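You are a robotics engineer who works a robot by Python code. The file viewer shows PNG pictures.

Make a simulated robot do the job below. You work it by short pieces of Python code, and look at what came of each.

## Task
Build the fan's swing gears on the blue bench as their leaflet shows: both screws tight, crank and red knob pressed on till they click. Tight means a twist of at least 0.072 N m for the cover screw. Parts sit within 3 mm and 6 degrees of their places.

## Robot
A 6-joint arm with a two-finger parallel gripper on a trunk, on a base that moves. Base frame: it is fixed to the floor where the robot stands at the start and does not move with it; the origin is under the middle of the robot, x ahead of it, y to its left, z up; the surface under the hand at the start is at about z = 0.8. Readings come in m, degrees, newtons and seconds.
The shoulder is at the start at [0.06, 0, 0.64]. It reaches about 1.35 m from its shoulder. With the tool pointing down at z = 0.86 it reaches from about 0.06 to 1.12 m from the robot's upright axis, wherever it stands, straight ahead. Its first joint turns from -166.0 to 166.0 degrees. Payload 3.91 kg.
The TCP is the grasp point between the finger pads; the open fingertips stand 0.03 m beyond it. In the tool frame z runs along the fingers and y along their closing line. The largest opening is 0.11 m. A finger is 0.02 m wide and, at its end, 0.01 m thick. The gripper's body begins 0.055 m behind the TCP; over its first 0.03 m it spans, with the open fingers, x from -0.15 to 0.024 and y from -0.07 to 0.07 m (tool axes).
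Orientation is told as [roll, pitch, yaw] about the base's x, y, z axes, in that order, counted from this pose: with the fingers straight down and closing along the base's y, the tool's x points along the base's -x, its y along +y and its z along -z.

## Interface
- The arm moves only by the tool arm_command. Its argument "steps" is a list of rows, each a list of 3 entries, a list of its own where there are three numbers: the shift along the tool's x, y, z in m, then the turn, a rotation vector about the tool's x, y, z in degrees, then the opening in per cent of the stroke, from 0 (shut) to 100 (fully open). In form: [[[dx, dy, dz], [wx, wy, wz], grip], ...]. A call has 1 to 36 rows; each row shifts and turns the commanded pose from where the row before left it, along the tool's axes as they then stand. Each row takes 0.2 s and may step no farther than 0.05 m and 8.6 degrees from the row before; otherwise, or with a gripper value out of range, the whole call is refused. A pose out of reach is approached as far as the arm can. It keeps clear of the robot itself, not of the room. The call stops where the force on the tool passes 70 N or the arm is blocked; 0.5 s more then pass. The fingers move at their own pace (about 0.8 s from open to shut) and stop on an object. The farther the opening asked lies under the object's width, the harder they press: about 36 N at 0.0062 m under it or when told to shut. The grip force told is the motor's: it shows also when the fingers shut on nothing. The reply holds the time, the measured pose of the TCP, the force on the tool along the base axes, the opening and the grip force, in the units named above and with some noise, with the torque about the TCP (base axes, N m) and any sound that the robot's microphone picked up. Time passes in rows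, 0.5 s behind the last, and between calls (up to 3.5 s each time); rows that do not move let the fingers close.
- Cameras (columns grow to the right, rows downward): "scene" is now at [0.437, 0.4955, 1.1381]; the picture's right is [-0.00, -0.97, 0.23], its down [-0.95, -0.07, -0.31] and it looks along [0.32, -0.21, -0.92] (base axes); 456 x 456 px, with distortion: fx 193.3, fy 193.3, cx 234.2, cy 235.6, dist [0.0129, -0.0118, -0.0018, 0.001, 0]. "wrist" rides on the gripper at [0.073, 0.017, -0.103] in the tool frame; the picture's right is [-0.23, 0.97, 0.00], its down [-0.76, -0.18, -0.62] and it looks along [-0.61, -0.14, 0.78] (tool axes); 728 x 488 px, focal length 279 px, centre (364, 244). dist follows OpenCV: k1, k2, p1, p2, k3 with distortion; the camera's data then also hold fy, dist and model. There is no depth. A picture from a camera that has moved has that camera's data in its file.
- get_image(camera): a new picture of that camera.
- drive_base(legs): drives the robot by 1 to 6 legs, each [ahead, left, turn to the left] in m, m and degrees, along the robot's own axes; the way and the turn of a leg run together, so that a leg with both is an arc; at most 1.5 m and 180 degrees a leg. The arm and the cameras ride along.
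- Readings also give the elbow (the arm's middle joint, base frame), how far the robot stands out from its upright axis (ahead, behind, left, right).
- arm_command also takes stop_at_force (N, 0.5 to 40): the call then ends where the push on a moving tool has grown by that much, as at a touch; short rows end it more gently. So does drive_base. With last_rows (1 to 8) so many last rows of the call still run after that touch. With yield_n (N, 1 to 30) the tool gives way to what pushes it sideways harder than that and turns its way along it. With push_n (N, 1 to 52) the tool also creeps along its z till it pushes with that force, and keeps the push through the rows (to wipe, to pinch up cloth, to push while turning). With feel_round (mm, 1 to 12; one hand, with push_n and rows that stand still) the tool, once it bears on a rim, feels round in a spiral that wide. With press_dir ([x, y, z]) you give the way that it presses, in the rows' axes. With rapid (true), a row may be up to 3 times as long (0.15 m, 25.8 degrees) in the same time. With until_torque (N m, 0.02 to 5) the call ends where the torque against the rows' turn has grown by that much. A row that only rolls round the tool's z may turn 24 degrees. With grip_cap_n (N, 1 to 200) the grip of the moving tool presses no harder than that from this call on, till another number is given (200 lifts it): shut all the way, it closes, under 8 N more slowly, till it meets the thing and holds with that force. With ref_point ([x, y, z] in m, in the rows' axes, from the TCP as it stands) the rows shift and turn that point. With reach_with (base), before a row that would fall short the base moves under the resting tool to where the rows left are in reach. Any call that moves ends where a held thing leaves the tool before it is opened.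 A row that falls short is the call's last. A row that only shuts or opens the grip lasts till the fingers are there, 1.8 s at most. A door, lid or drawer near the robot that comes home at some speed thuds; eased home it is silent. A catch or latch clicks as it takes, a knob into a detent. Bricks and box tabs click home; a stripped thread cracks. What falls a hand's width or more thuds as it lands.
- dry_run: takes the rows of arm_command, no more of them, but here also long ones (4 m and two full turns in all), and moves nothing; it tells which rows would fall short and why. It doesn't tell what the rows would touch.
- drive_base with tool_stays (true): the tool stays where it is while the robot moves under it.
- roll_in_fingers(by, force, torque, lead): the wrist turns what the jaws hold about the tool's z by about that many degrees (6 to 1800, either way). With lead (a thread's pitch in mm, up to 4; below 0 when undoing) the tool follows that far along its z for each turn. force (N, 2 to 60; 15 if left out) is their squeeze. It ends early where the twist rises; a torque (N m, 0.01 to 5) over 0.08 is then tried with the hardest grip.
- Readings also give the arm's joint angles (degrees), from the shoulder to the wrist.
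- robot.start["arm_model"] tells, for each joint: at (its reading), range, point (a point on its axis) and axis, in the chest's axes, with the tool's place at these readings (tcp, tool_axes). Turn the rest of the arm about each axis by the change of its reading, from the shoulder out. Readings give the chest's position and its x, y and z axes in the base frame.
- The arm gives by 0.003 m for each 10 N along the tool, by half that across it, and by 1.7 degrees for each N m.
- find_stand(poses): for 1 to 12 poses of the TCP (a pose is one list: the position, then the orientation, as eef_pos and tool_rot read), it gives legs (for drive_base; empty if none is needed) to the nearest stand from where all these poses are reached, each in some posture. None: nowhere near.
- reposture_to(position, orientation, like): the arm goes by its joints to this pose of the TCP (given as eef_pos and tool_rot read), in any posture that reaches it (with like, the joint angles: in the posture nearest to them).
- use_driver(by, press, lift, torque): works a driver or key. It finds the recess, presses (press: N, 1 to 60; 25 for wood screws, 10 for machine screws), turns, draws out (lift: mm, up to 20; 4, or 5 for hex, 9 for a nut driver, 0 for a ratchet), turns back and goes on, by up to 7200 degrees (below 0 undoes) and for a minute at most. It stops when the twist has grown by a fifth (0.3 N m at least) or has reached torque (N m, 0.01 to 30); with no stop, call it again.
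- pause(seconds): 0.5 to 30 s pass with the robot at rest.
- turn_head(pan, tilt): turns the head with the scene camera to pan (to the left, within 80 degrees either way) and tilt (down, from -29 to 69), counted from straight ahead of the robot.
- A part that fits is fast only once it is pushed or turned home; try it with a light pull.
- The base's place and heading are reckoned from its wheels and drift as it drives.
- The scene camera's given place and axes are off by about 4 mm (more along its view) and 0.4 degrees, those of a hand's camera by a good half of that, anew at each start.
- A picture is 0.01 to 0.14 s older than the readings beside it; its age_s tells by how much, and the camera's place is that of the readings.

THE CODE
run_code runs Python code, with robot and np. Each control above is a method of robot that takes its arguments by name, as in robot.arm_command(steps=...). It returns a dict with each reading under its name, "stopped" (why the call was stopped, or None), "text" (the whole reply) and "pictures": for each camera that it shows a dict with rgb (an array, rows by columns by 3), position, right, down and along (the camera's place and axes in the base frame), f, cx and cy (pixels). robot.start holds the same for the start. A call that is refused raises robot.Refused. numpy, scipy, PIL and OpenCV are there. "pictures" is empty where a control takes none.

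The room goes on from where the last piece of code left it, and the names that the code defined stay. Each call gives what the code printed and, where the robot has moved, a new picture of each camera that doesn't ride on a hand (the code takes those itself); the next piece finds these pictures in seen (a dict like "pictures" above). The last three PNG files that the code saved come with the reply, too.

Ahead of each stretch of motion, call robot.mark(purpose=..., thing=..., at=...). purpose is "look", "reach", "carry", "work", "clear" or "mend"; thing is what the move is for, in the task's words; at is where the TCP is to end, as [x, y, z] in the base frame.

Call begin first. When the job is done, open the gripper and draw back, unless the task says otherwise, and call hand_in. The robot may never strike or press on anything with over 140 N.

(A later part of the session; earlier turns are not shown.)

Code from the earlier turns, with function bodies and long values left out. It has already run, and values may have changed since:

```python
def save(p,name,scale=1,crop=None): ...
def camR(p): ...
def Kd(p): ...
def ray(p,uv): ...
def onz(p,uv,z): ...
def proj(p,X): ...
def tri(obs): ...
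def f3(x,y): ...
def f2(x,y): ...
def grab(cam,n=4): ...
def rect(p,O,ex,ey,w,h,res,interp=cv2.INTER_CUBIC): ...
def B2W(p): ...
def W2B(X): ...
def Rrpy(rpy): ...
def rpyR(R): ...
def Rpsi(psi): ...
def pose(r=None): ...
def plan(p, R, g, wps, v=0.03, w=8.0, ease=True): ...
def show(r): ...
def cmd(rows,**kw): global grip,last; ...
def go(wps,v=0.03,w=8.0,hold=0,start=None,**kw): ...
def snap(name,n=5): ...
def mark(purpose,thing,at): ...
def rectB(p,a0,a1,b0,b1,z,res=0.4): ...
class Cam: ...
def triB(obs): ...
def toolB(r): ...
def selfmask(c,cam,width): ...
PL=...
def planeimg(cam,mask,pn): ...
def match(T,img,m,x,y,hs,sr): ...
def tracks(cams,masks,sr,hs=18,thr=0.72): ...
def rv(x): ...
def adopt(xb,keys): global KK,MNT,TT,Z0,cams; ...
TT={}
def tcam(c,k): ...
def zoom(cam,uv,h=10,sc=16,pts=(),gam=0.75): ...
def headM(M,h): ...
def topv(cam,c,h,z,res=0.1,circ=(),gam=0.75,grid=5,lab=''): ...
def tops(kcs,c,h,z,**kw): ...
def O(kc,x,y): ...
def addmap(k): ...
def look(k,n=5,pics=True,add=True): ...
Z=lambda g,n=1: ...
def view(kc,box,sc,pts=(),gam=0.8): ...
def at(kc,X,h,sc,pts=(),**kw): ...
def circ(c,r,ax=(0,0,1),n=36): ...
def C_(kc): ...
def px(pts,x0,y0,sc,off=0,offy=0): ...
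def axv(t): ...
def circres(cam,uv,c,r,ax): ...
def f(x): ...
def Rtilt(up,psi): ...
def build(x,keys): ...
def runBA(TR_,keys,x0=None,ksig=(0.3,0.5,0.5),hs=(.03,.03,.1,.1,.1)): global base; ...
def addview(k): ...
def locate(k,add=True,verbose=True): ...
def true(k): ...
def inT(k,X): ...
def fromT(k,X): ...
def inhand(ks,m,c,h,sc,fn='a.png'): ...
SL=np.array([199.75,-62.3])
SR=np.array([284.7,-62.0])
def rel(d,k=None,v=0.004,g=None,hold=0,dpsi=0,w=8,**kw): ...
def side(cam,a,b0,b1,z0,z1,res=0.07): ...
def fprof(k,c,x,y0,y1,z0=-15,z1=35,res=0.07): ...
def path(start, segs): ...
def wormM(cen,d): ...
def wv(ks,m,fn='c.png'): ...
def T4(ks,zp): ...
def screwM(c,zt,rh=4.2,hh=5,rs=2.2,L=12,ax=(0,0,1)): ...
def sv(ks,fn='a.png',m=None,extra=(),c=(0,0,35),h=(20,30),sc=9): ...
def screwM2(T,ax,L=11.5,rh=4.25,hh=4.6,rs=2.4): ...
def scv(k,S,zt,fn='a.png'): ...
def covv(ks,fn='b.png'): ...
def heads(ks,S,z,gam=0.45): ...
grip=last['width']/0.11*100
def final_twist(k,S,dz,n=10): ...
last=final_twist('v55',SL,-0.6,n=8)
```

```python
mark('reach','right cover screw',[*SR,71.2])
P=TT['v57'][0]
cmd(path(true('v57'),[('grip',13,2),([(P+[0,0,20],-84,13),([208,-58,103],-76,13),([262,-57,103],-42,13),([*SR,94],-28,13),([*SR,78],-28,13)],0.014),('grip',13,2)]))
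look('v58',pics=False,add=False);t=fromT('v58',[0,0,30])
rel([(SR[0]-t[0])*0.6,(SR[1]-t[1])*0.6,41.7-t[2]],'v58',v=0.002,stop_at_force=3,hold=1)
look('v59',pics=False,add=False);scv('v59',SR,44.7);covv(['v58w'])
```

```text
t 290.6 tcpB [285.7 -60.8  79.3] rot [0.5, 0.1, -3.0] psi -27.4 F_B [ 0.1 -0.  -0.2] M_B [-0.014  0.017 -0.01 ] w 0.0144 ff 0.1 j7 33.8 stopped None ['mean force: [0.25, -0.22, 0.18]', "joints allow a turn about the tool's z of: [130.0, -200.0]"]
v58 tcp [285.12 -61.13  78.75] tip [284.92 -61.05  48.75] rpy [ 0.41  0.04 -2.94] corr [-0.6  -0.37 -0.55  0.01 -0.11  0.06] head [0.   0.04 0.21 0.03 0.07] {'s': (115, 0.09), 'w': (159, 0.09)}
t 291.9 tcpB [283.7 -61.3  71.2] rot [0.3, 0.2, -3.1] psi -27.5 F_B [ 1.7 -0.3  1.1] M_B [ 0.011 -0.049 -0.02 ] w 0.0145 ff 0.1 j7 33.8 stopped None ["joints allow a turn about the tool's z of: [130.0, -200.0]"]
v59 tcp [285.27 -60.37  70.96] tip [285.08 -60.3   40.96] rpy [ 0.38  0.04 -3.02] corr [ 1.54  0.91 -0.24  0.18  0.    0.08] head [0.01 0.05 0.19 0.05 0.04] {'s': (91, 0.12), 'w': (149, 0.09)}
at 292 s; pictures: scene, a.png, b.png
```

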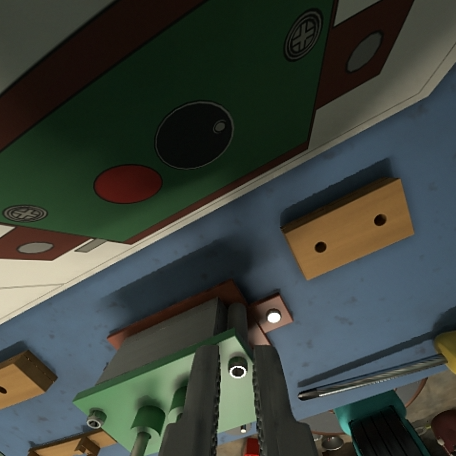

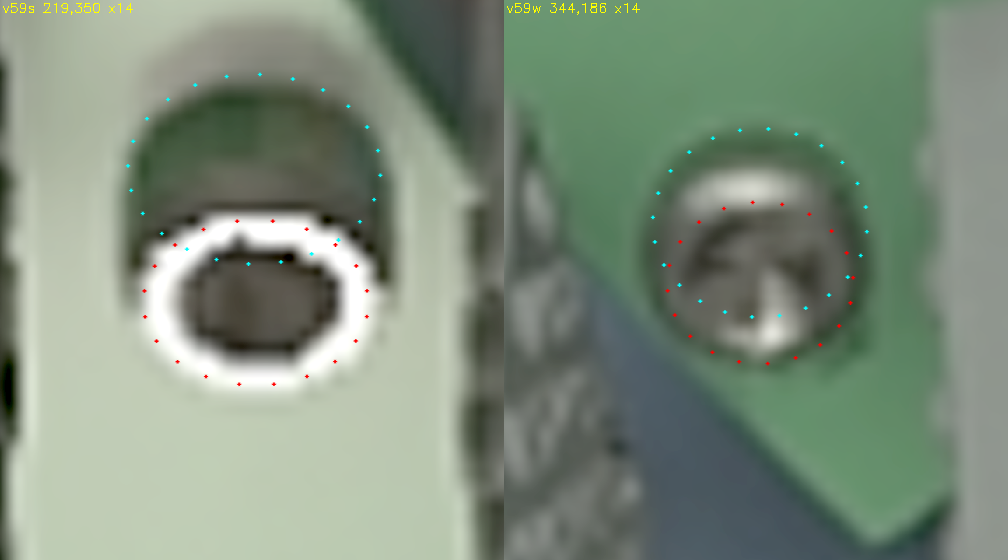

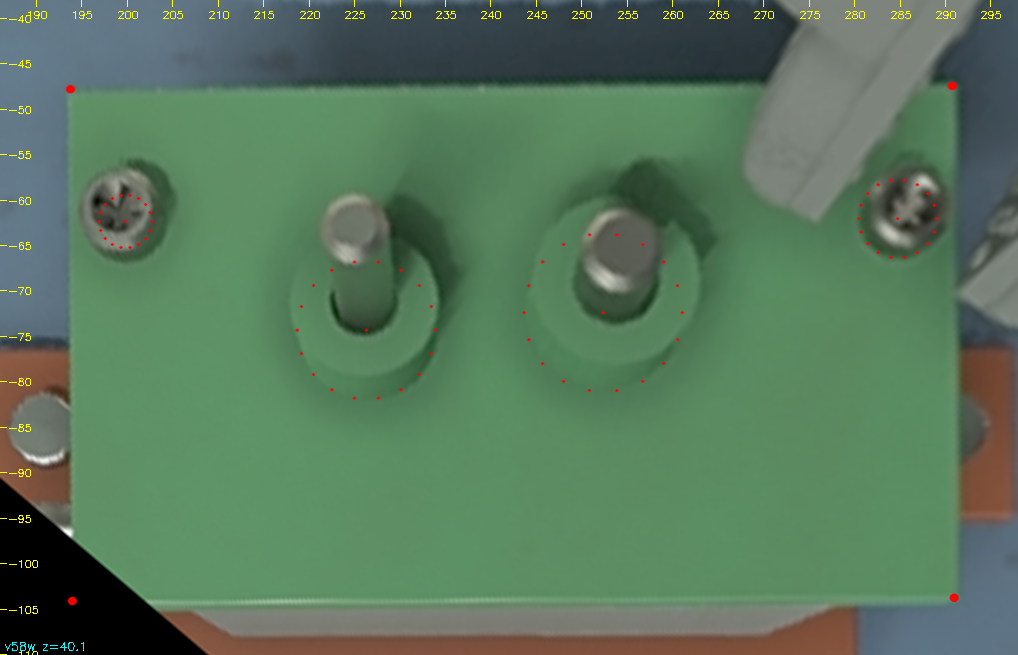

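```python
mark('work','right cover screw',[*SR,71.2])
cmd(plan(*true('v59'),13,[(B2W([284.9,-61.9,71.3]),Rpsi(-27.5),12)],0.01)+Z(12,1))
cmd(Z(0,2),grip_cap_n=200)
look('v60',pics=False,add=False);d=inT('v60',[*SR,42.5]);print(d)
cmd([[[0,0,0.00002],[0,0,12.5],0]]*10,ref_point=[d[0]/1000,0,0.028],until_torque=0.04)
look('v61',pics=False,add=False);scv('v61',SR,44.45)
```

```text
t 292.5 tcpB [283.3 -62.3  71.5] rot [-0.1, 0.1, -3.0] psi -27.4 F_B [ 0.6  0.3 -1.2] M_B [-0.004 -0.009 -0.01 ] w 0.0144 ff 0.1 j7 34.3 stopped None ["joints allow a turn about the tool's z of: [130.0, -200.0]"]
t 293.3 tcpB [285.3 -63.4  71.6] rot [-0.4, -0.3, -3.1] psi -27.5 F_B [ 1.4 -3.6  1. ] M_B [-0.073 -0.088  0.01 ] w 0.0079 ff 35.6 j7 34.5 stopped None ['mean force: [-1.4, -1.4, 0.54]', "joints allow a turn about the tool's z of: [130.0, -200.0]"]
v60 tcp [284.35 -62.5   71.3 ] tip [284.56 -62.45  41.3 ] rpy [-0.32 -0.27 -3.04] corr [-0.94  0.92 -0.3   0.01  0.08  0.06] head [0.   0.04 0.19 0.03 0.05] {'s': (92, 0.12), 'w': (153, 0.09)}
[-0.4678  0.0788 28.7976]
t 296.0 tcpB [284.7 -61.8  71.7] rot [0.3, -0.1, -128.2] psi -152.6 F_B [-2.2  1.9  0.7] M_B [0.046 0.078 0.04 ] w 0.0079 ff 35.3 j7 159.5 stopped None ["joints allow a turn about the tool's z of: [10.0, -330.0]"]
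v61 tcp [284.47 -61.75  71.01] tip [284.64 -61.72  41.01] rpy [   0.32   -0.11 -127.9 ] corr [-0.22  0.08 -0.69  0.   -0.02  0.3 ] head [-0.03 -0.05 -0.18  0.17 -0.04] {'s': (90, 0.15), 'w': (180, 0.11)}
at 296 s; pictures: scene, a.png
```

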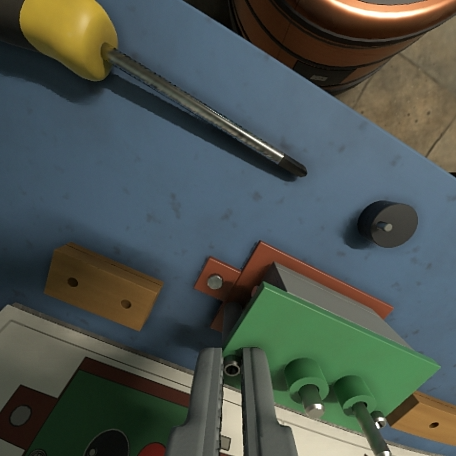

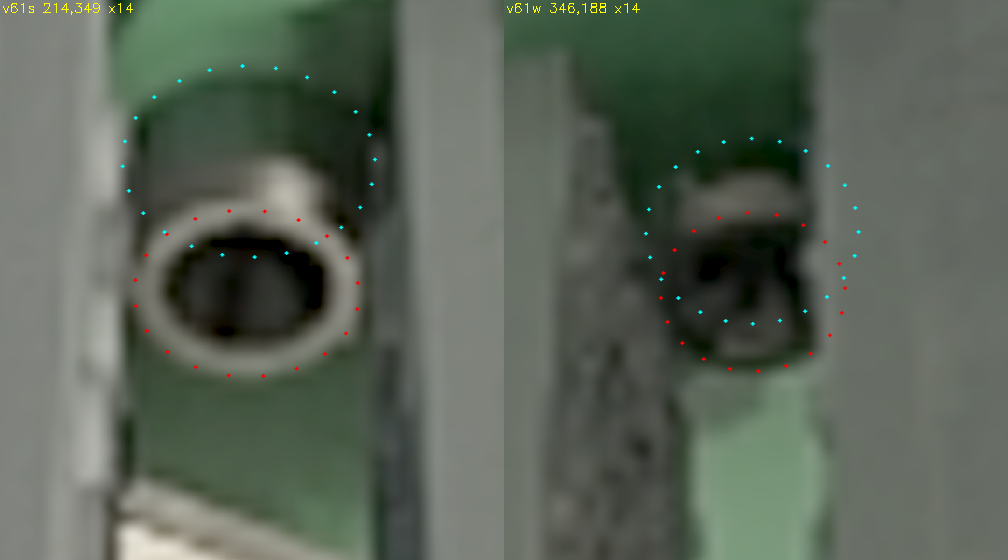

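```python
d=inT('v61',[*SR,41.1])-[0,0,30]
cmd(Z(13,1)+[[(d/1000).tolist(),[0,0,-8],13]]+[[[0,0,0],[0,0,-20],13]]*6+Z(13,1)+Z(0,2))
look('v62',pics=False,add=False);d=inT('v62',[*SR,42.5]);print(d)
cmd([[[0,0,0.00002],[0,0,12],0]]*6+[[[0,0,0.00001],[0,0,5],0]]*12,ref_point=[d[0]/1000,0,0.028],until_torque=0.12)
look('v63',pics=False,add=False);scv('v63',SR,44.2)
```

```text
t 298.9 tcpB [284.2 -62.2  71.2] rot [-0.5, 0.1, -0.3] psi -24.7 F_B [ 2.4 -1.7  1.9] M_B [ 0.002 -0.045  0.03 ] w 0.0079 ff 36.1 j7 31.8 stopped None ['mean force: [0.58, -0.8, 1.54]', "joints allow a turn about the tool's z of: [140.0, -200.0]"]
v62 tcp [284.2  -62.72  70.87] tip [284.44 -62.78  40.87] rpy [-0.47 -0.09 -0.3 ] corr [ 0.03 -0.47 -0.33  0.18 -0.06  0.  ] head [0.   0.05 0.21 0.04 0.03] {'s': (92, 0.12), 'w': (165, 0.09)}
[-0.8231  0.081  28.3727]
t 301.6 tcpB [283.9 -62.3  71.1] rot [-0.3, -0.4, -87.7] psi -112.1 F_B [-0.4  0.6  1.7] M_B [ 0.07   0.034 -0.09 ] w 0.0078 ff 35.7 j7 119.0 stopped stopped in row 10: the torque grew by the amount asked; the commanded pose is now the measured one ["joints allow a turn about the tool's z of: [50.0, -290.0]", 'stopped in row 10: the torque grew by the amount asked; the commanded pose is now the measured one']
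v63 tcp [283.84 -61.64  70.81] tip [283.99 -61.79  40.81] rpy [ -0.15  -0.37 -87.91] corr [-0.1   0.62 -0.29  0.15 -0.03 -0.21] head [-0.   -0.02 -0.15  0.04 -0.07] {'s': (128, 0.09), 'w': (72, 0.1)}
at 302 s; pictures: scene, a.png
```

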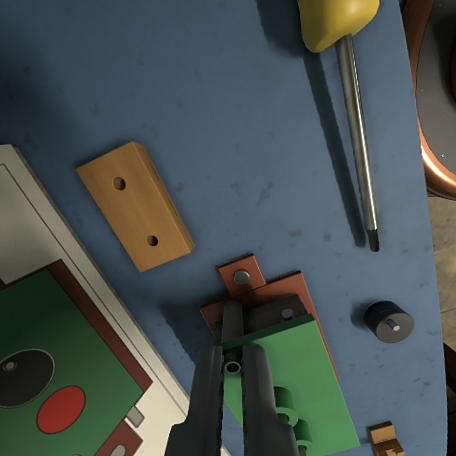

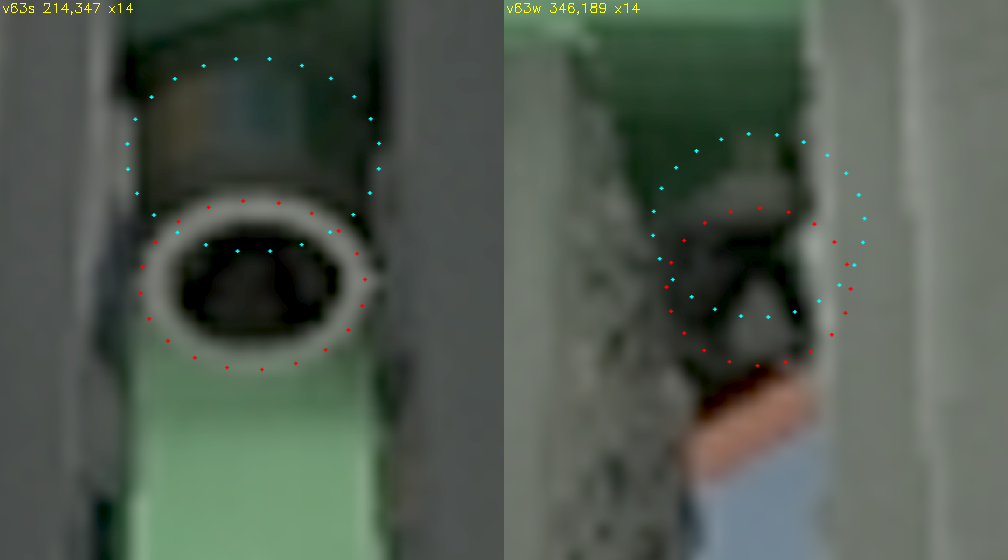

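```python
d=inT('v63',[*SR,42.5])
cmd([[[0,0,0],[0,0,0.6],0]]*14,ref_point=[d[0]/1000,0,0.028],until_torque=0.12)
look('v64',pics=False,add=False)
save(np.vstack([heads(['v41s','v42s','v63s','v64s'],SR,44.2),heads(['v39w','v42w','v63w','v64w'],SR,44.2)]),'a.png')
```

```text
t 302.7 tcpB [283.9 -62.1  71.1] rot [-0.1, -0.4, -88.2] psi -112.6 F_B [-1.2 -0.9  1.6] M_B [ 0.036  0.006 -0.08 ] w 0.0078 ff 35.8 j7 119.5 stopped stopped in row 4: the torque grew by the amount asked; the commanded pose is now the measured one ["joints allow a turn about the tool's z of: [50.0, -290.0]", 'stopped in row 4: the torque grew by the amount asked; the commanded pose is now the measured one']
v64 tcp [283.79 -61.59  70.84] tip [283.96 -61.78  40.84] rpy [ -0.21  -0.43 -88.26] corr [-0.1   0.54 -0.26 -0.11  0.01 -0.06] head [-0.   -0.01 -0.15  0.05 -0.04] {'s': (128, 0.1), 'w': (70, 0.1)}
at 303 s; pictures: scene, a.png
```

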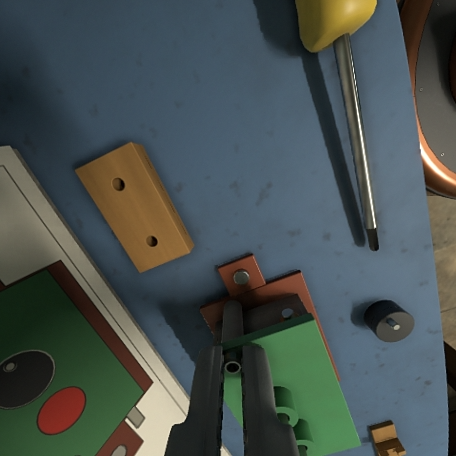

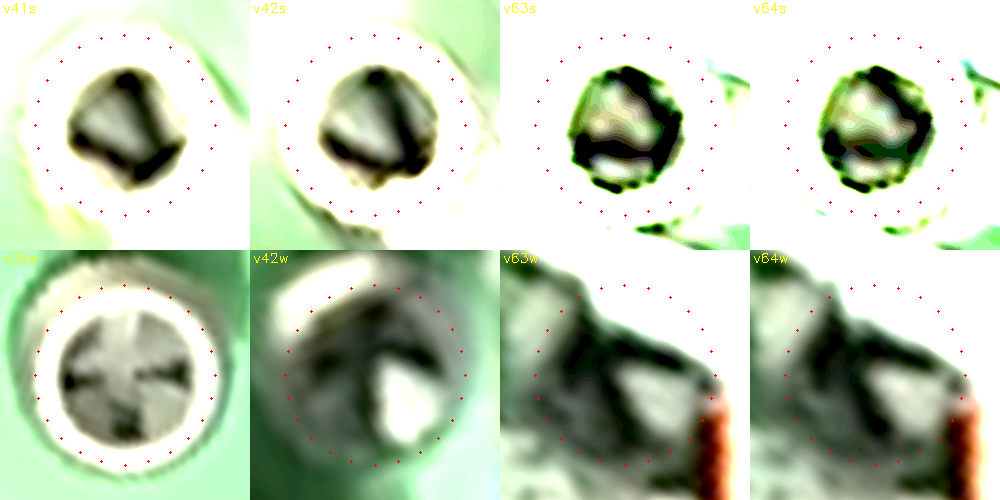

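```python
d=inT('v64',[*SR,42.5])
cmd([[[0,0,-0.00003],[0,0,2],0]]*6+[[[0,0,0],[0,0,1],13]]*2,ref_point=[d[0]/1000,0,0.028])
look('v65',n=10,pics=False,add=False)
save(np.vstack([heads(['v41s','v42s','v64s','v65s'],SR,44.2),heads(['v39w','v42w','v64w','v65w'],SR,44.2)]),'a.png');scv('v65',SR,44.2,'b.png')
```

```text
t 304.8 tcpB [284.  -61.9  71.1] rot [-0.3, -0.7, -101.7] psi -126.1 F_B [-0.6 -0.6  0.1] M_B [0.022 0.001 0.01 ] w 0.0139 ff 0.1 j7 133.0 stopped None ["joints allow a turn about the tool's z of: [40.0, -300.0]"]
v65 tcp [284.08 -61.02  70.86] tip [284.24 -61.29  40.86] rpy [  -0.25   -0.55 -101.48] corr [ 0.07  0.83 -0.24  0.13  0.09  0.22] head [-0.01 -0.02 -0.17  0.07 -0.04] {'s': (121, 0.11), 'w': (76, 0.11)}
at 305 s; pictures: scene, a.png, b.png
```

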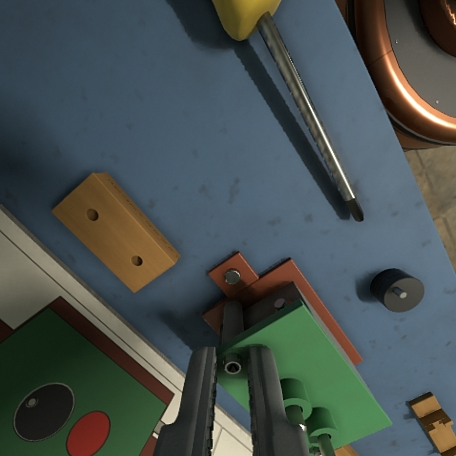

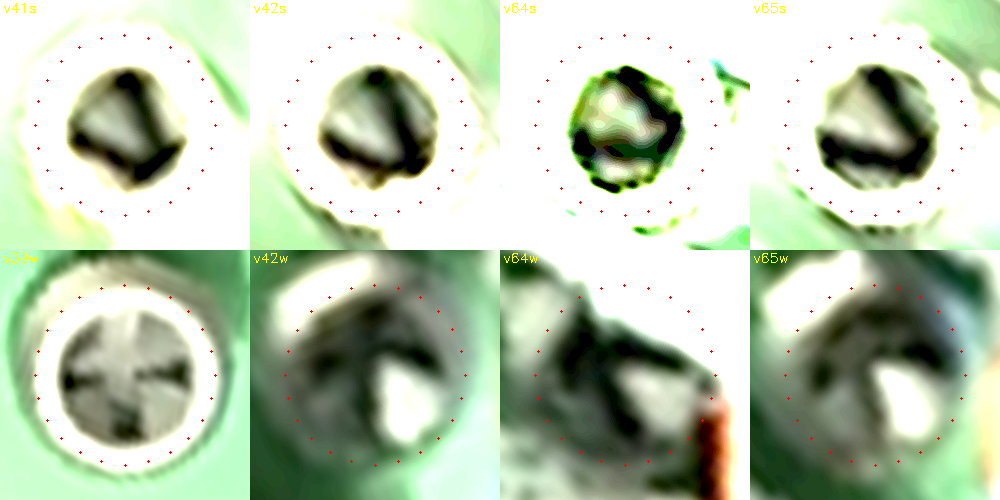

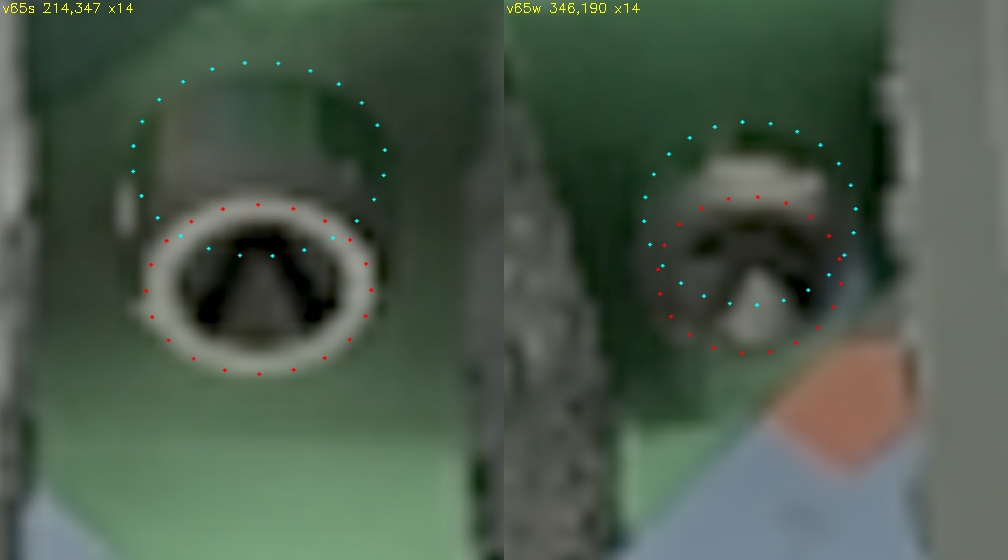

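```python
cmd(plan(*true('v65'),13,[(B2W([284.7,-61.9,71.7]),Rpsi(-70),13)],0.01,8.4,ease=False)+Z(13,1))
look('v66',n=10,pics=False,add=False)
```

```text
t 306.7 tcpB [284.6 -64.   73.4] rot [0.0, -0.3, -46.0] psi -70.4 F_B [-0.7  0.8  0.1] M_B [ 0.003  0.031 -0.02 ] w 0.0138 ff 0.1 j7 77.3 stopped None ["joints allow a turn about the tool's z of: [90.0, -250.0]"]
v66 tcp [284.33 -62.79  72.29] tip [284.48 -62.68  42.29] rpy [  0.1   -0.34 -46.05] corr [-0.26  1.18 -1.11  0.11  0.   -0.05] head [ 0.01  0.01  0.03 -0.01 -0.  ] {'s': (95, 0.14), 'w': (38, 0.09)}
at 307 s; pictures: scene
```

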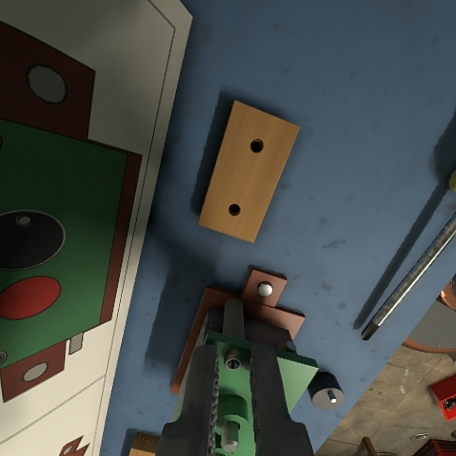

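```python
cmd(plan(*true('v66'),13,[(B2W(TT['v66'][0]+[0.15,0.55,-0.8]),true('v66')[1],12)],0.01)+Z(12,1)+Z(0,2))
look('v67',pics=False,add=False);d=inT('v67',[*SR,42.5]);print(d)
```

```text
t 307.9 tcpB [285.4 -61.8  72.1] rot [0.0, -0.4, -45.9] psi -70.3 F_B [0.5 1.8 1.7] M_B [ 0.025 -0.066  0.06 ] w 0.0073 ff 36.0 j7 77.3 stopped None ['mean force: [1.01, 0.13, 1.07]', "joints allow a turn about the tool's z of: [90.0, -250.0]"]
v67 tcp [284.87 -62.05  71.4 ] tip [285.06 -61.99  41.4 ] rpy [  0.    -0.37 -45.99] corr [-0.57 -0.21 -0.7  -0.01  0.02 -0.09] head [ 0.01  0.02  0.02 -0.02 -0.  ] {'s': (102, 0.13), 'w': (42, 0.11)}
[ 0.3357  0.1067 28.9024]
at 308 s; pictures: scene
```

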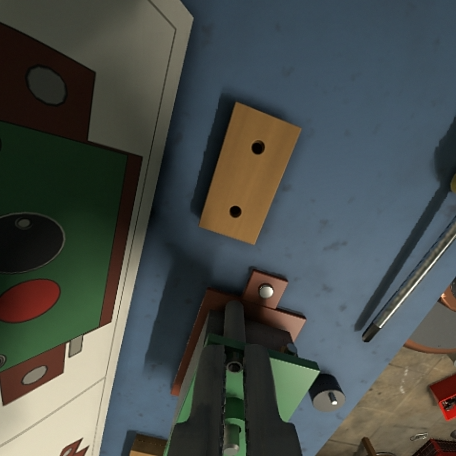

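```python
cmd([[[0,0,0],[0,0,1.5],0]]*30,ref_point=[d[0]/1000,0,0.028],until_torque=0.10)
look('v68',pics=False,add=False)
save(np.vstack([heads(['v66s','v67s','v68s'],SR,44.2),heads(['v66w','v67w','v68w'],SR,44.2)]),'a.png')
```

```text
t 317.9 tcpB [285.1 -61.8  72.3] rot [0.0, -0.2, -90.4] psi -114.8 F_B [-1.   1.8  1.9] M_B [ 0.01  -0.026  0.1  ] w 0.0074 ff 35.3 j7 121.6 stopped None ["joints allow a turn about the tool's z of: [50.0, -290.0]"]
v68 tcp [284.58 -61.98  71.64] tip [284.62 -61.99  41.64] rpy [  0.01  -0.07 -90.32] corr [-0.55 -0.17 -0.66  0.06  0.12  0.08] head [-0.01 -0.01 -0.16  0.03 -0.04] {'s': (127, 0.09), 'w': (73, 0.09)}
at 318 s; pictures: scene, a.png
```

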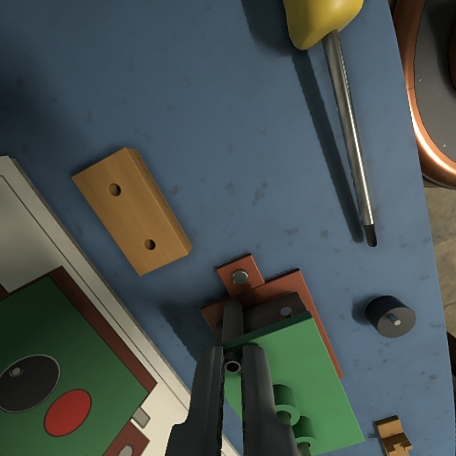

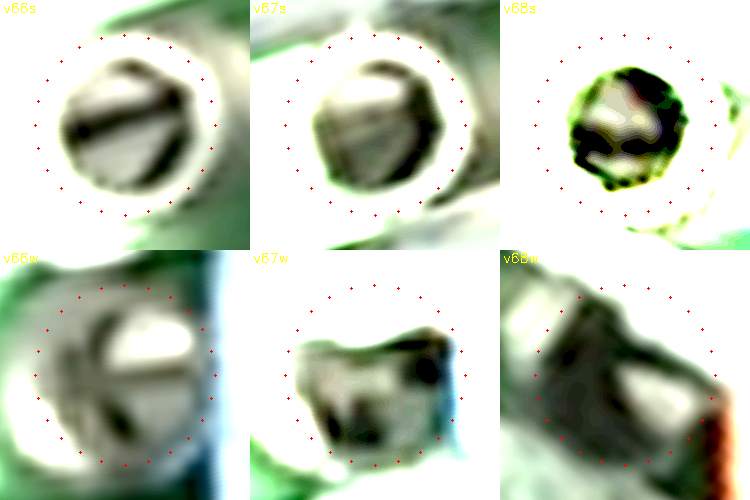

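```python
print([robot.pause(seconds=0.5)['moment'][2] for i in range(4)])
cmd([[[0,0,0],[0,0,2],0]]*12,until_torque=0.08)
```

```text
[0.06, 0.02, 0.03, 0.04]
t 320.9 tcpB [285.3 -61.8  72.3] rot [-0.1, -0.1, -91.9] psi -116.3 F_B [0.4 1.2 1.9] M_B [-0.014  0.017 -0.04 ] w 0.0075 ff 36.2 j7 123.1 stopped stopped in row 3: the torque grew by the amount asked; the commanded pose is now the measured one ["joints allow a turn about the tool's z of: [50.0, -290.0]", 'stopped in row 3: the torque grew by the amount asked; the commanded pose is now the measured one']
at 321 s; pictures: scene
```

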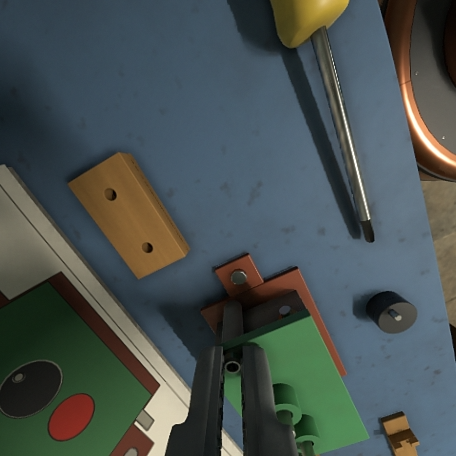

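```python
cmd([[[0,0,0],[0,0,2.5],0]]*5+[[[0,0,0],[0,0,1.5],13]]*2)
look('v69',n=8,pics=False,add=False)
mark('work','left cover screw',[*SL,71.4])
P=TT['v69'][0]
cmd(path(true('v69'),[([(P+[0,0,14],-128,13),([272,-58,96],-118,13),([245,-56,104],-100,13),([208,-59,104],-76,13),([*SL,94],-72,13),([*SL,77],-72,13)],0.014),('grip',13,2)]))
look('v70',n=8,pics=False,add=False);t=fromT('v70',[0,0,30])
rel([(SL[0]-t[0])*0.6,(SL[1]-t[1])*0.6,41.9-t[2]],'v70',v=0.002,stop_at_force=3,hold=1)
look('v71',n=8,pics=False,add=False);scv('v71',SL,44.2)
save(np.vstack([heads(['v41s','v42s','v65s','v69s','v70s','v71s'],SR,44.2),heads(['v39w','v42w','v65w','v69w','v38s','v35s'],SR,44.2)]),'b.png')
```

```text
t 322.6 tcpB [285.5 -60.9  71.3] rot [-0.2, -0.1, -107.4] psi -131.8 F_B [ 0.2  0.1 -0.1] M_B [-0.001  0.022  0.   ] w 0.0142 ff 0.1 j7 138.5 stopped None ["joints allow a turn about the tool's z of: [30.0, -310.0]"]
v69 tcp [284.54 -61.32  71.48] tip [284.53 -61.42  41.48] rpy [  -0.15   -0.11 -107.28] corr [-1.01 -0.42  0.18  0.03 -0.04  0.12] head [-0.02 -0.03 -0.16  0.07 -0.08] {'s': (121, 0.1), 'w': (89, 0.11)}
t 325.3 tcpB [199.7 -63.5  78.2] rot [0.1, 0.0, -47.9] psi -72.3 F_B [0.5 0.2 0.7] M_B [ 0.009 -0.004  0.   ] w 0.0142 ff 0.0 j7 86.2 stopped None ['mean force: [0.12, 0.38, -0.4]', "joints allow a turn about the tool's z of: [80.0, -250.0]"]
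v70 tcp [199.98 -63.33  78.61] tip [200.   -63.3   48.61] rpy [  0.05  -0.06 -47.78] corr [ 0.26  0.14  0.41 -0.03 -0.07  0.12] head [ 0.02  0.01  0.04 -0.01  0.01] {'s': (81, 0.09), 'w': (129, 0.08)}
t 326.7 tcpB [200.1 -62.8  71.8] rot [0.1, 0.0, -47.9] psi -72.3 F_B [ 0.4 -0.5 -0.7] M_B [-0.022 -0.001  0.   ] w 0.0142 ff 0.0 j7 86.2 stopped None ["joints allow a turn about the tool's z of: [80.0, -250.0]"]
v71 tcp [199.87 -62.6   71.04] tip [199.89 -62.55  41.04] rpy [  0.08  -0.05 -47.84] corr [-0.26  0.19 -0.76 -0.01 -0.06  0.06] head [ 0.02  0.01  0.02 -0.01  0.01] {'s': (69, 0.11), 'w': (125, 0.07)}
at 327 s; pictures: scene, a.png, b.png
```

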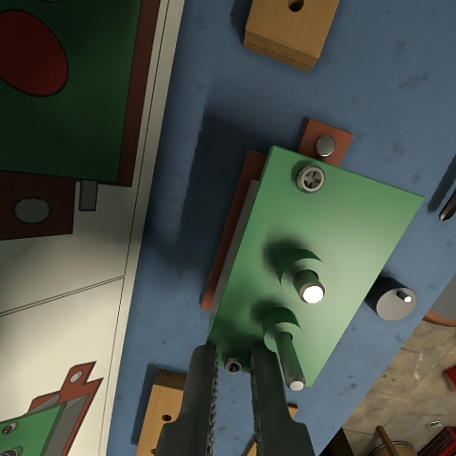

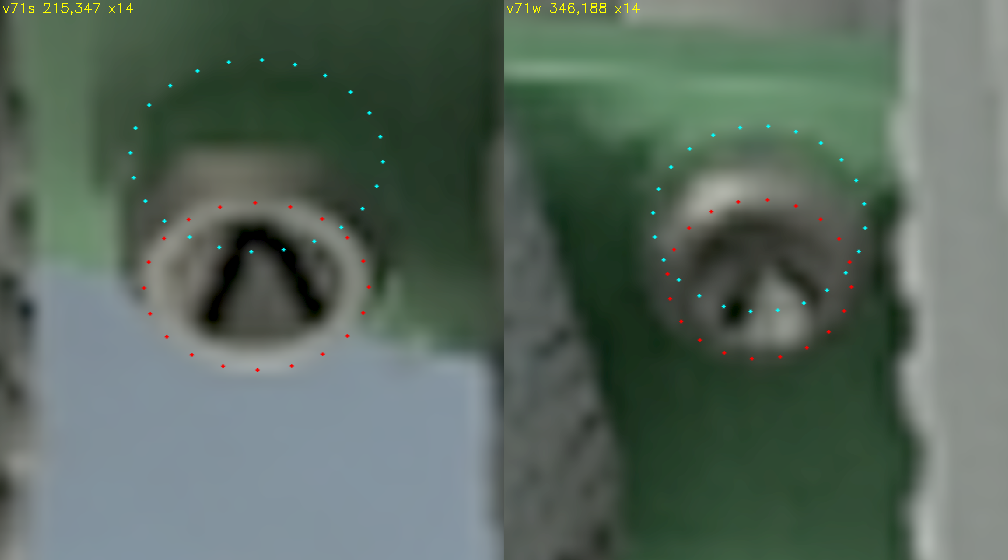

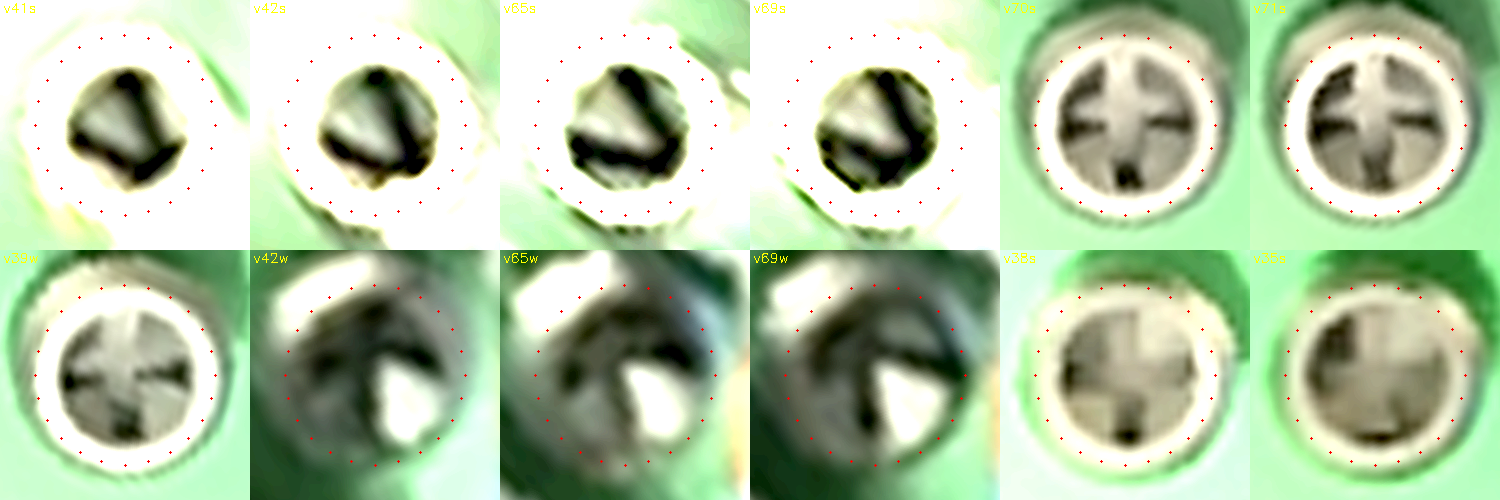

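```python
cmd(plan(*true('v71'),13,[(B2W(TT['v71'][0]+[-0.1,0.2,0.35]),true('v71')[1],12)],0.01)+Z(0,2)+[[[0,0,0],[0,0,2.5],0]]*10+[[[0,0,0],[0,0,1.5],13]]*2)
look('v72',n=8,pics=False,add=False);scv('v72',SL,44.2)
save(np.vstack([heads(['v55s','v71s','v72s'],SL,44.2),heads(['v55w','v71w','v72w'],SL,44.2)]),'b.png')
print('crank',triB([O('v19s',994,1022),O('v19w',532,367),O('v24s',1087,781),O('v12s',1044,859),O('v12w',531,405)]))
print('pin',triB([O('v19s',1003,1019),O('v19w',545,397),O('v24s',1073,778),O('v12s',1055,845),O('v12w',543,432)]))
print('red',triB([O('v2s',628,948),O('v2w',764,141),O('v3w',623,208),O('v1s',426,708),O('v1w',958,231)]))
```

```text
t 330.3 tcpB [199.9 -60.8  70.6] rot [0.1, 0.0, -75.5] psi -99.9 F_B [0.  0.  1.4] M_B [-0.036  0.017  0.03 ] w 0.0148 ff 0.1 j7 114.0 stopped None ["joints allow a turn about the tool's z of: [50.0, -280.0]"]
v72 tcp [199.32 -61.17  70.71] tip [199.34 -61.14  40.71] rpy [  0.05  -0.02 -75.37] corr [-0.61 -0.34  0.11 -0.05 -0.02  0.13] head [-0.   -0.01 -0.06 -0.03 -0.02] {'s': (99, 0.12), 'w': (127, 0.07)}
crank (array([ 236.22, -152.55,    9.49]), [(-0.1, -0.6), (-0.6, -0.6), (-0.1, 0.4), (-0.5, 0.1), (-0.1, 0.8)])
pin (array([ 244.15, -149.49,   16.61]), [(-0.4, -0.4), (-0.1, -0.0), (0.4, 0.0), (-0.6, 0.1), (-0.3, 0.4)])
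red (array([ -3.53, -56.71,  17.8 ]), [(-0.1, 0.2), (0.1, 0.2), (0.3, -0.3), (-0.1, 0.0), (-0.5, 0.0)])
at 330 s; pictures: scene, a.png, b.png
```

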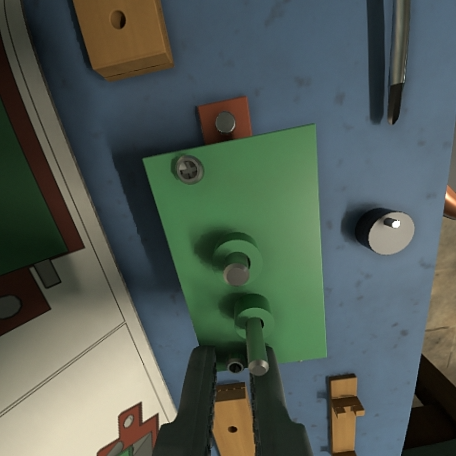

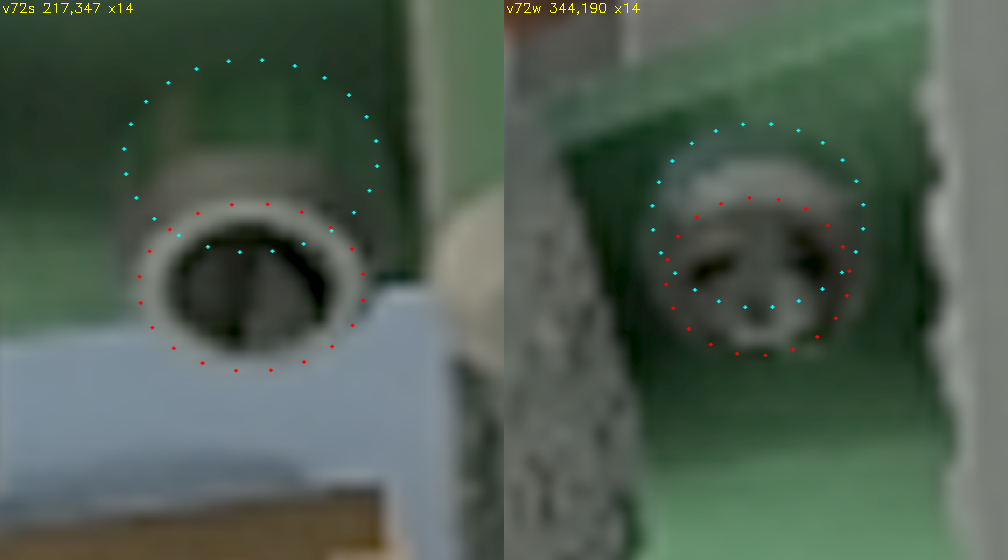

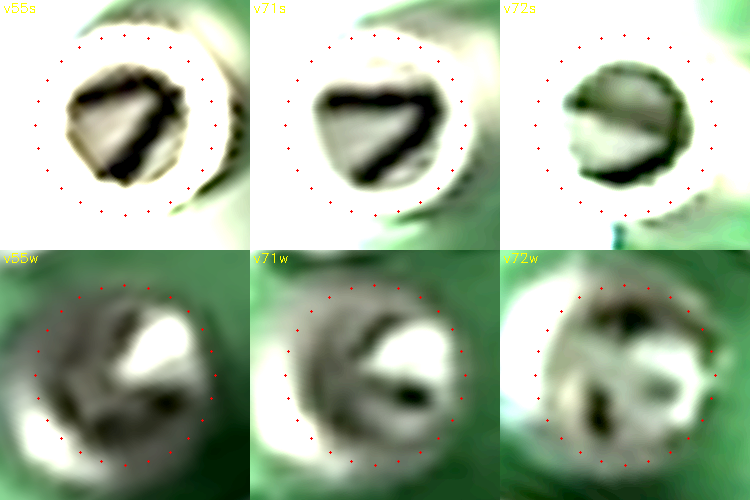

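```python
CK=np.array([236.2,-152.55])
m=[circ((*CK,9.5),11),circ((*CK,-0.8),11),circ((244.15,-149.5,16.6),2,n=12)]
row1=np.hstack([at(k,(*CK,6),28,6,m) for k in ['v72s','v19s','v19w','v24s']])
RK=np.array([-3.5,-56.7]);m=[circ((*RK,18.2),9),circ((*RK,10.2),9.3),circ((*RK,-0.8),6.5)]
row2=np.hstack([at(k,(*RK,9),28,6,m) for k in ['v2s','v3w','v14s','v1w']])
save(np.vstack([row1,row2]),'a.png')
P=PL['leaf']
save(np.hstack([C_('v32s').warp(P['O']+P['ey']*205+P['ex']*235,P['ex']*0.2,P['ey']*0.2,780,450),C_('v5w').warp(P['O']+P['ey']*205+P['ex']*55,P['ex']*0.15,P['ey']*0.15,700,450)]),'b.png')
save(np.hstack([C_('v4w').warp(P['O']+P['ey']*118+P['ex']*208,P['ex']*0.14,P['ey']*0.14,740,640),C_('v20w').warp(P['O']+P['ey']*118+P['ex']*310,P['ex']*0.14,P['ey']*0.14,740,640)]),'c.png')
```

```text
at 330 s; pictures: a.png, b.png, c.png
```

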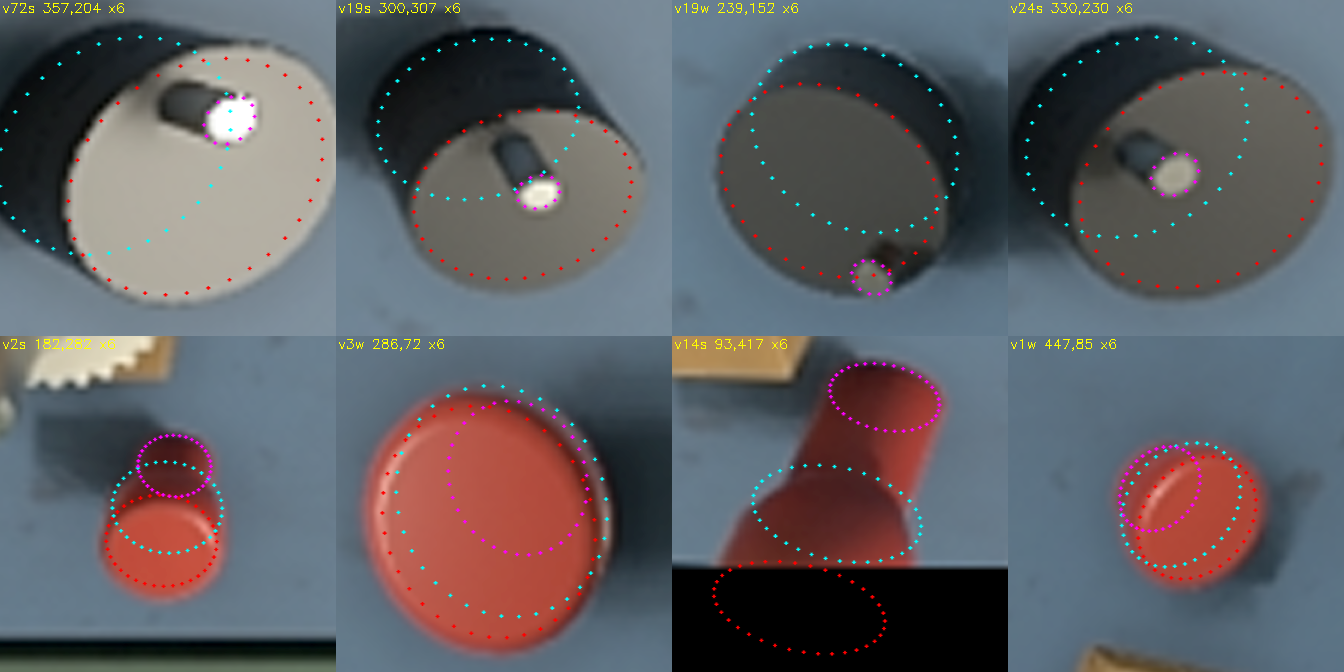

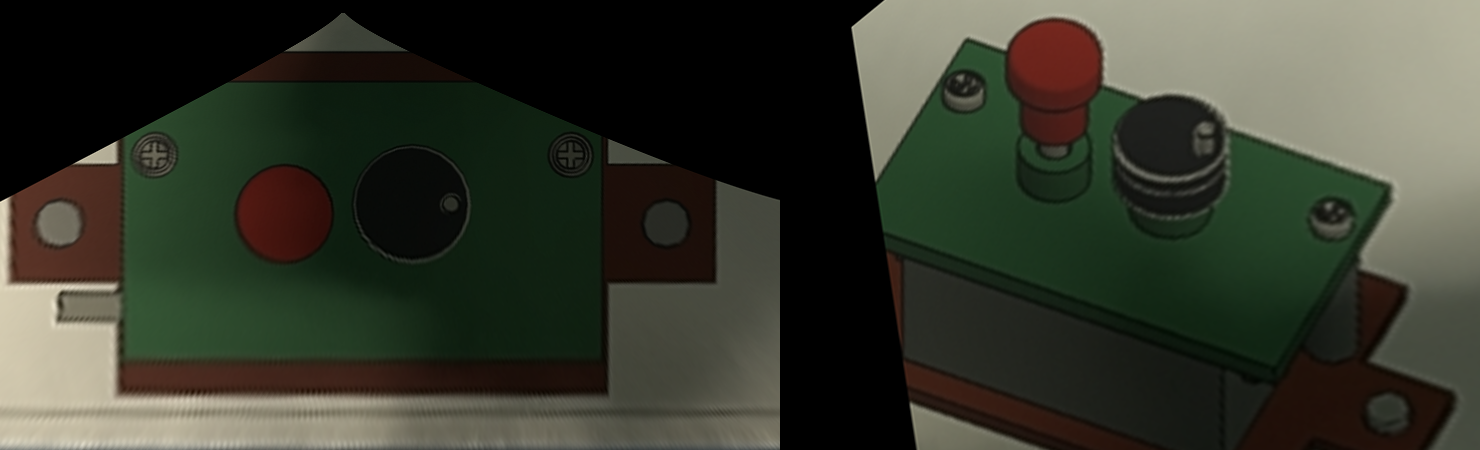

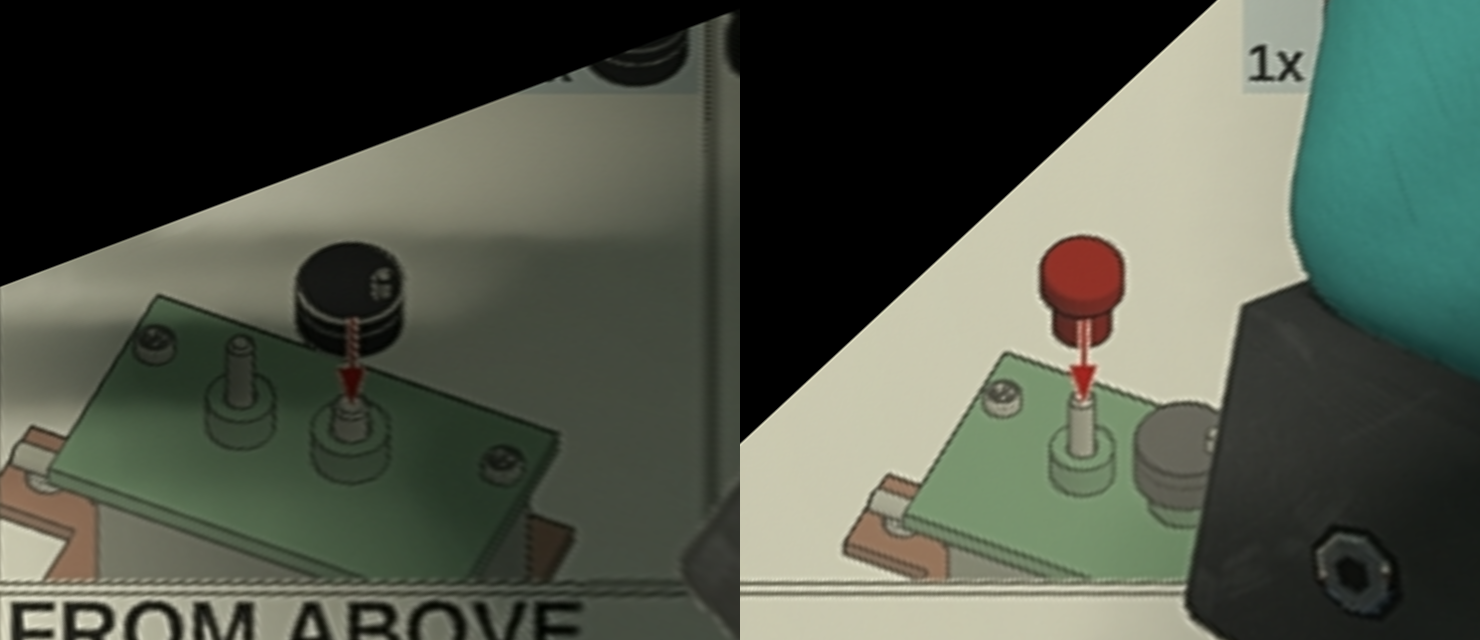

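```python
CK=np.array([236.6,-152.7])
mark('reach','crank',[*CK,31.5])
P=TT['v72'][0]
cmd(path(true('v72'),[([(P+[-0.5,0,13],-98,13),([196,-100,86],-88,20),([226,-146,70],-70,28),([*CK,58],-67,28),([*CK,46],-67,28)],0.016),('grip',28,1)]))
look('v73',pics=False,add=False)
save(np.vstack([tops(['v73s','v73w','v72s'],CK,15,10.3,res=0.065,circ=[(*CK,11.75)],grid=2),tops(['v73s','v73w','v72s'],CK,15,16.6,res=0.065,circ=[(244.15,-149.5,2)],grid=2)]),'a.png')
```

```text
t 332.9 tcpB [ 237.1 -154.4   46.9] rot [-0.1, -0.1, -43.0] psi -67.4 F_B [ 0.6  0.2 -1.2] M_B [-0.004 -0.009  0.   ] w 0.0312 ff 0.1 j7 80.1 stopped None ["joints allow a turn about the tool's z of: [90.0, -250.0]"]
v73 tcp [ 236.72 -153.19   46.23] tip [ 236.75 -153.21   16.23] rpy [ -0.07  -0.05 -43.03] corr [-0.36  1.24 -0.67  0.01  0.06 -0.03] head [ 0.02  0.01  0.05 -0.06  0.04] {'s': (28, 0.17), 'w': (73, 0.1)}
at 333 s; pictures: scene, a.png
```

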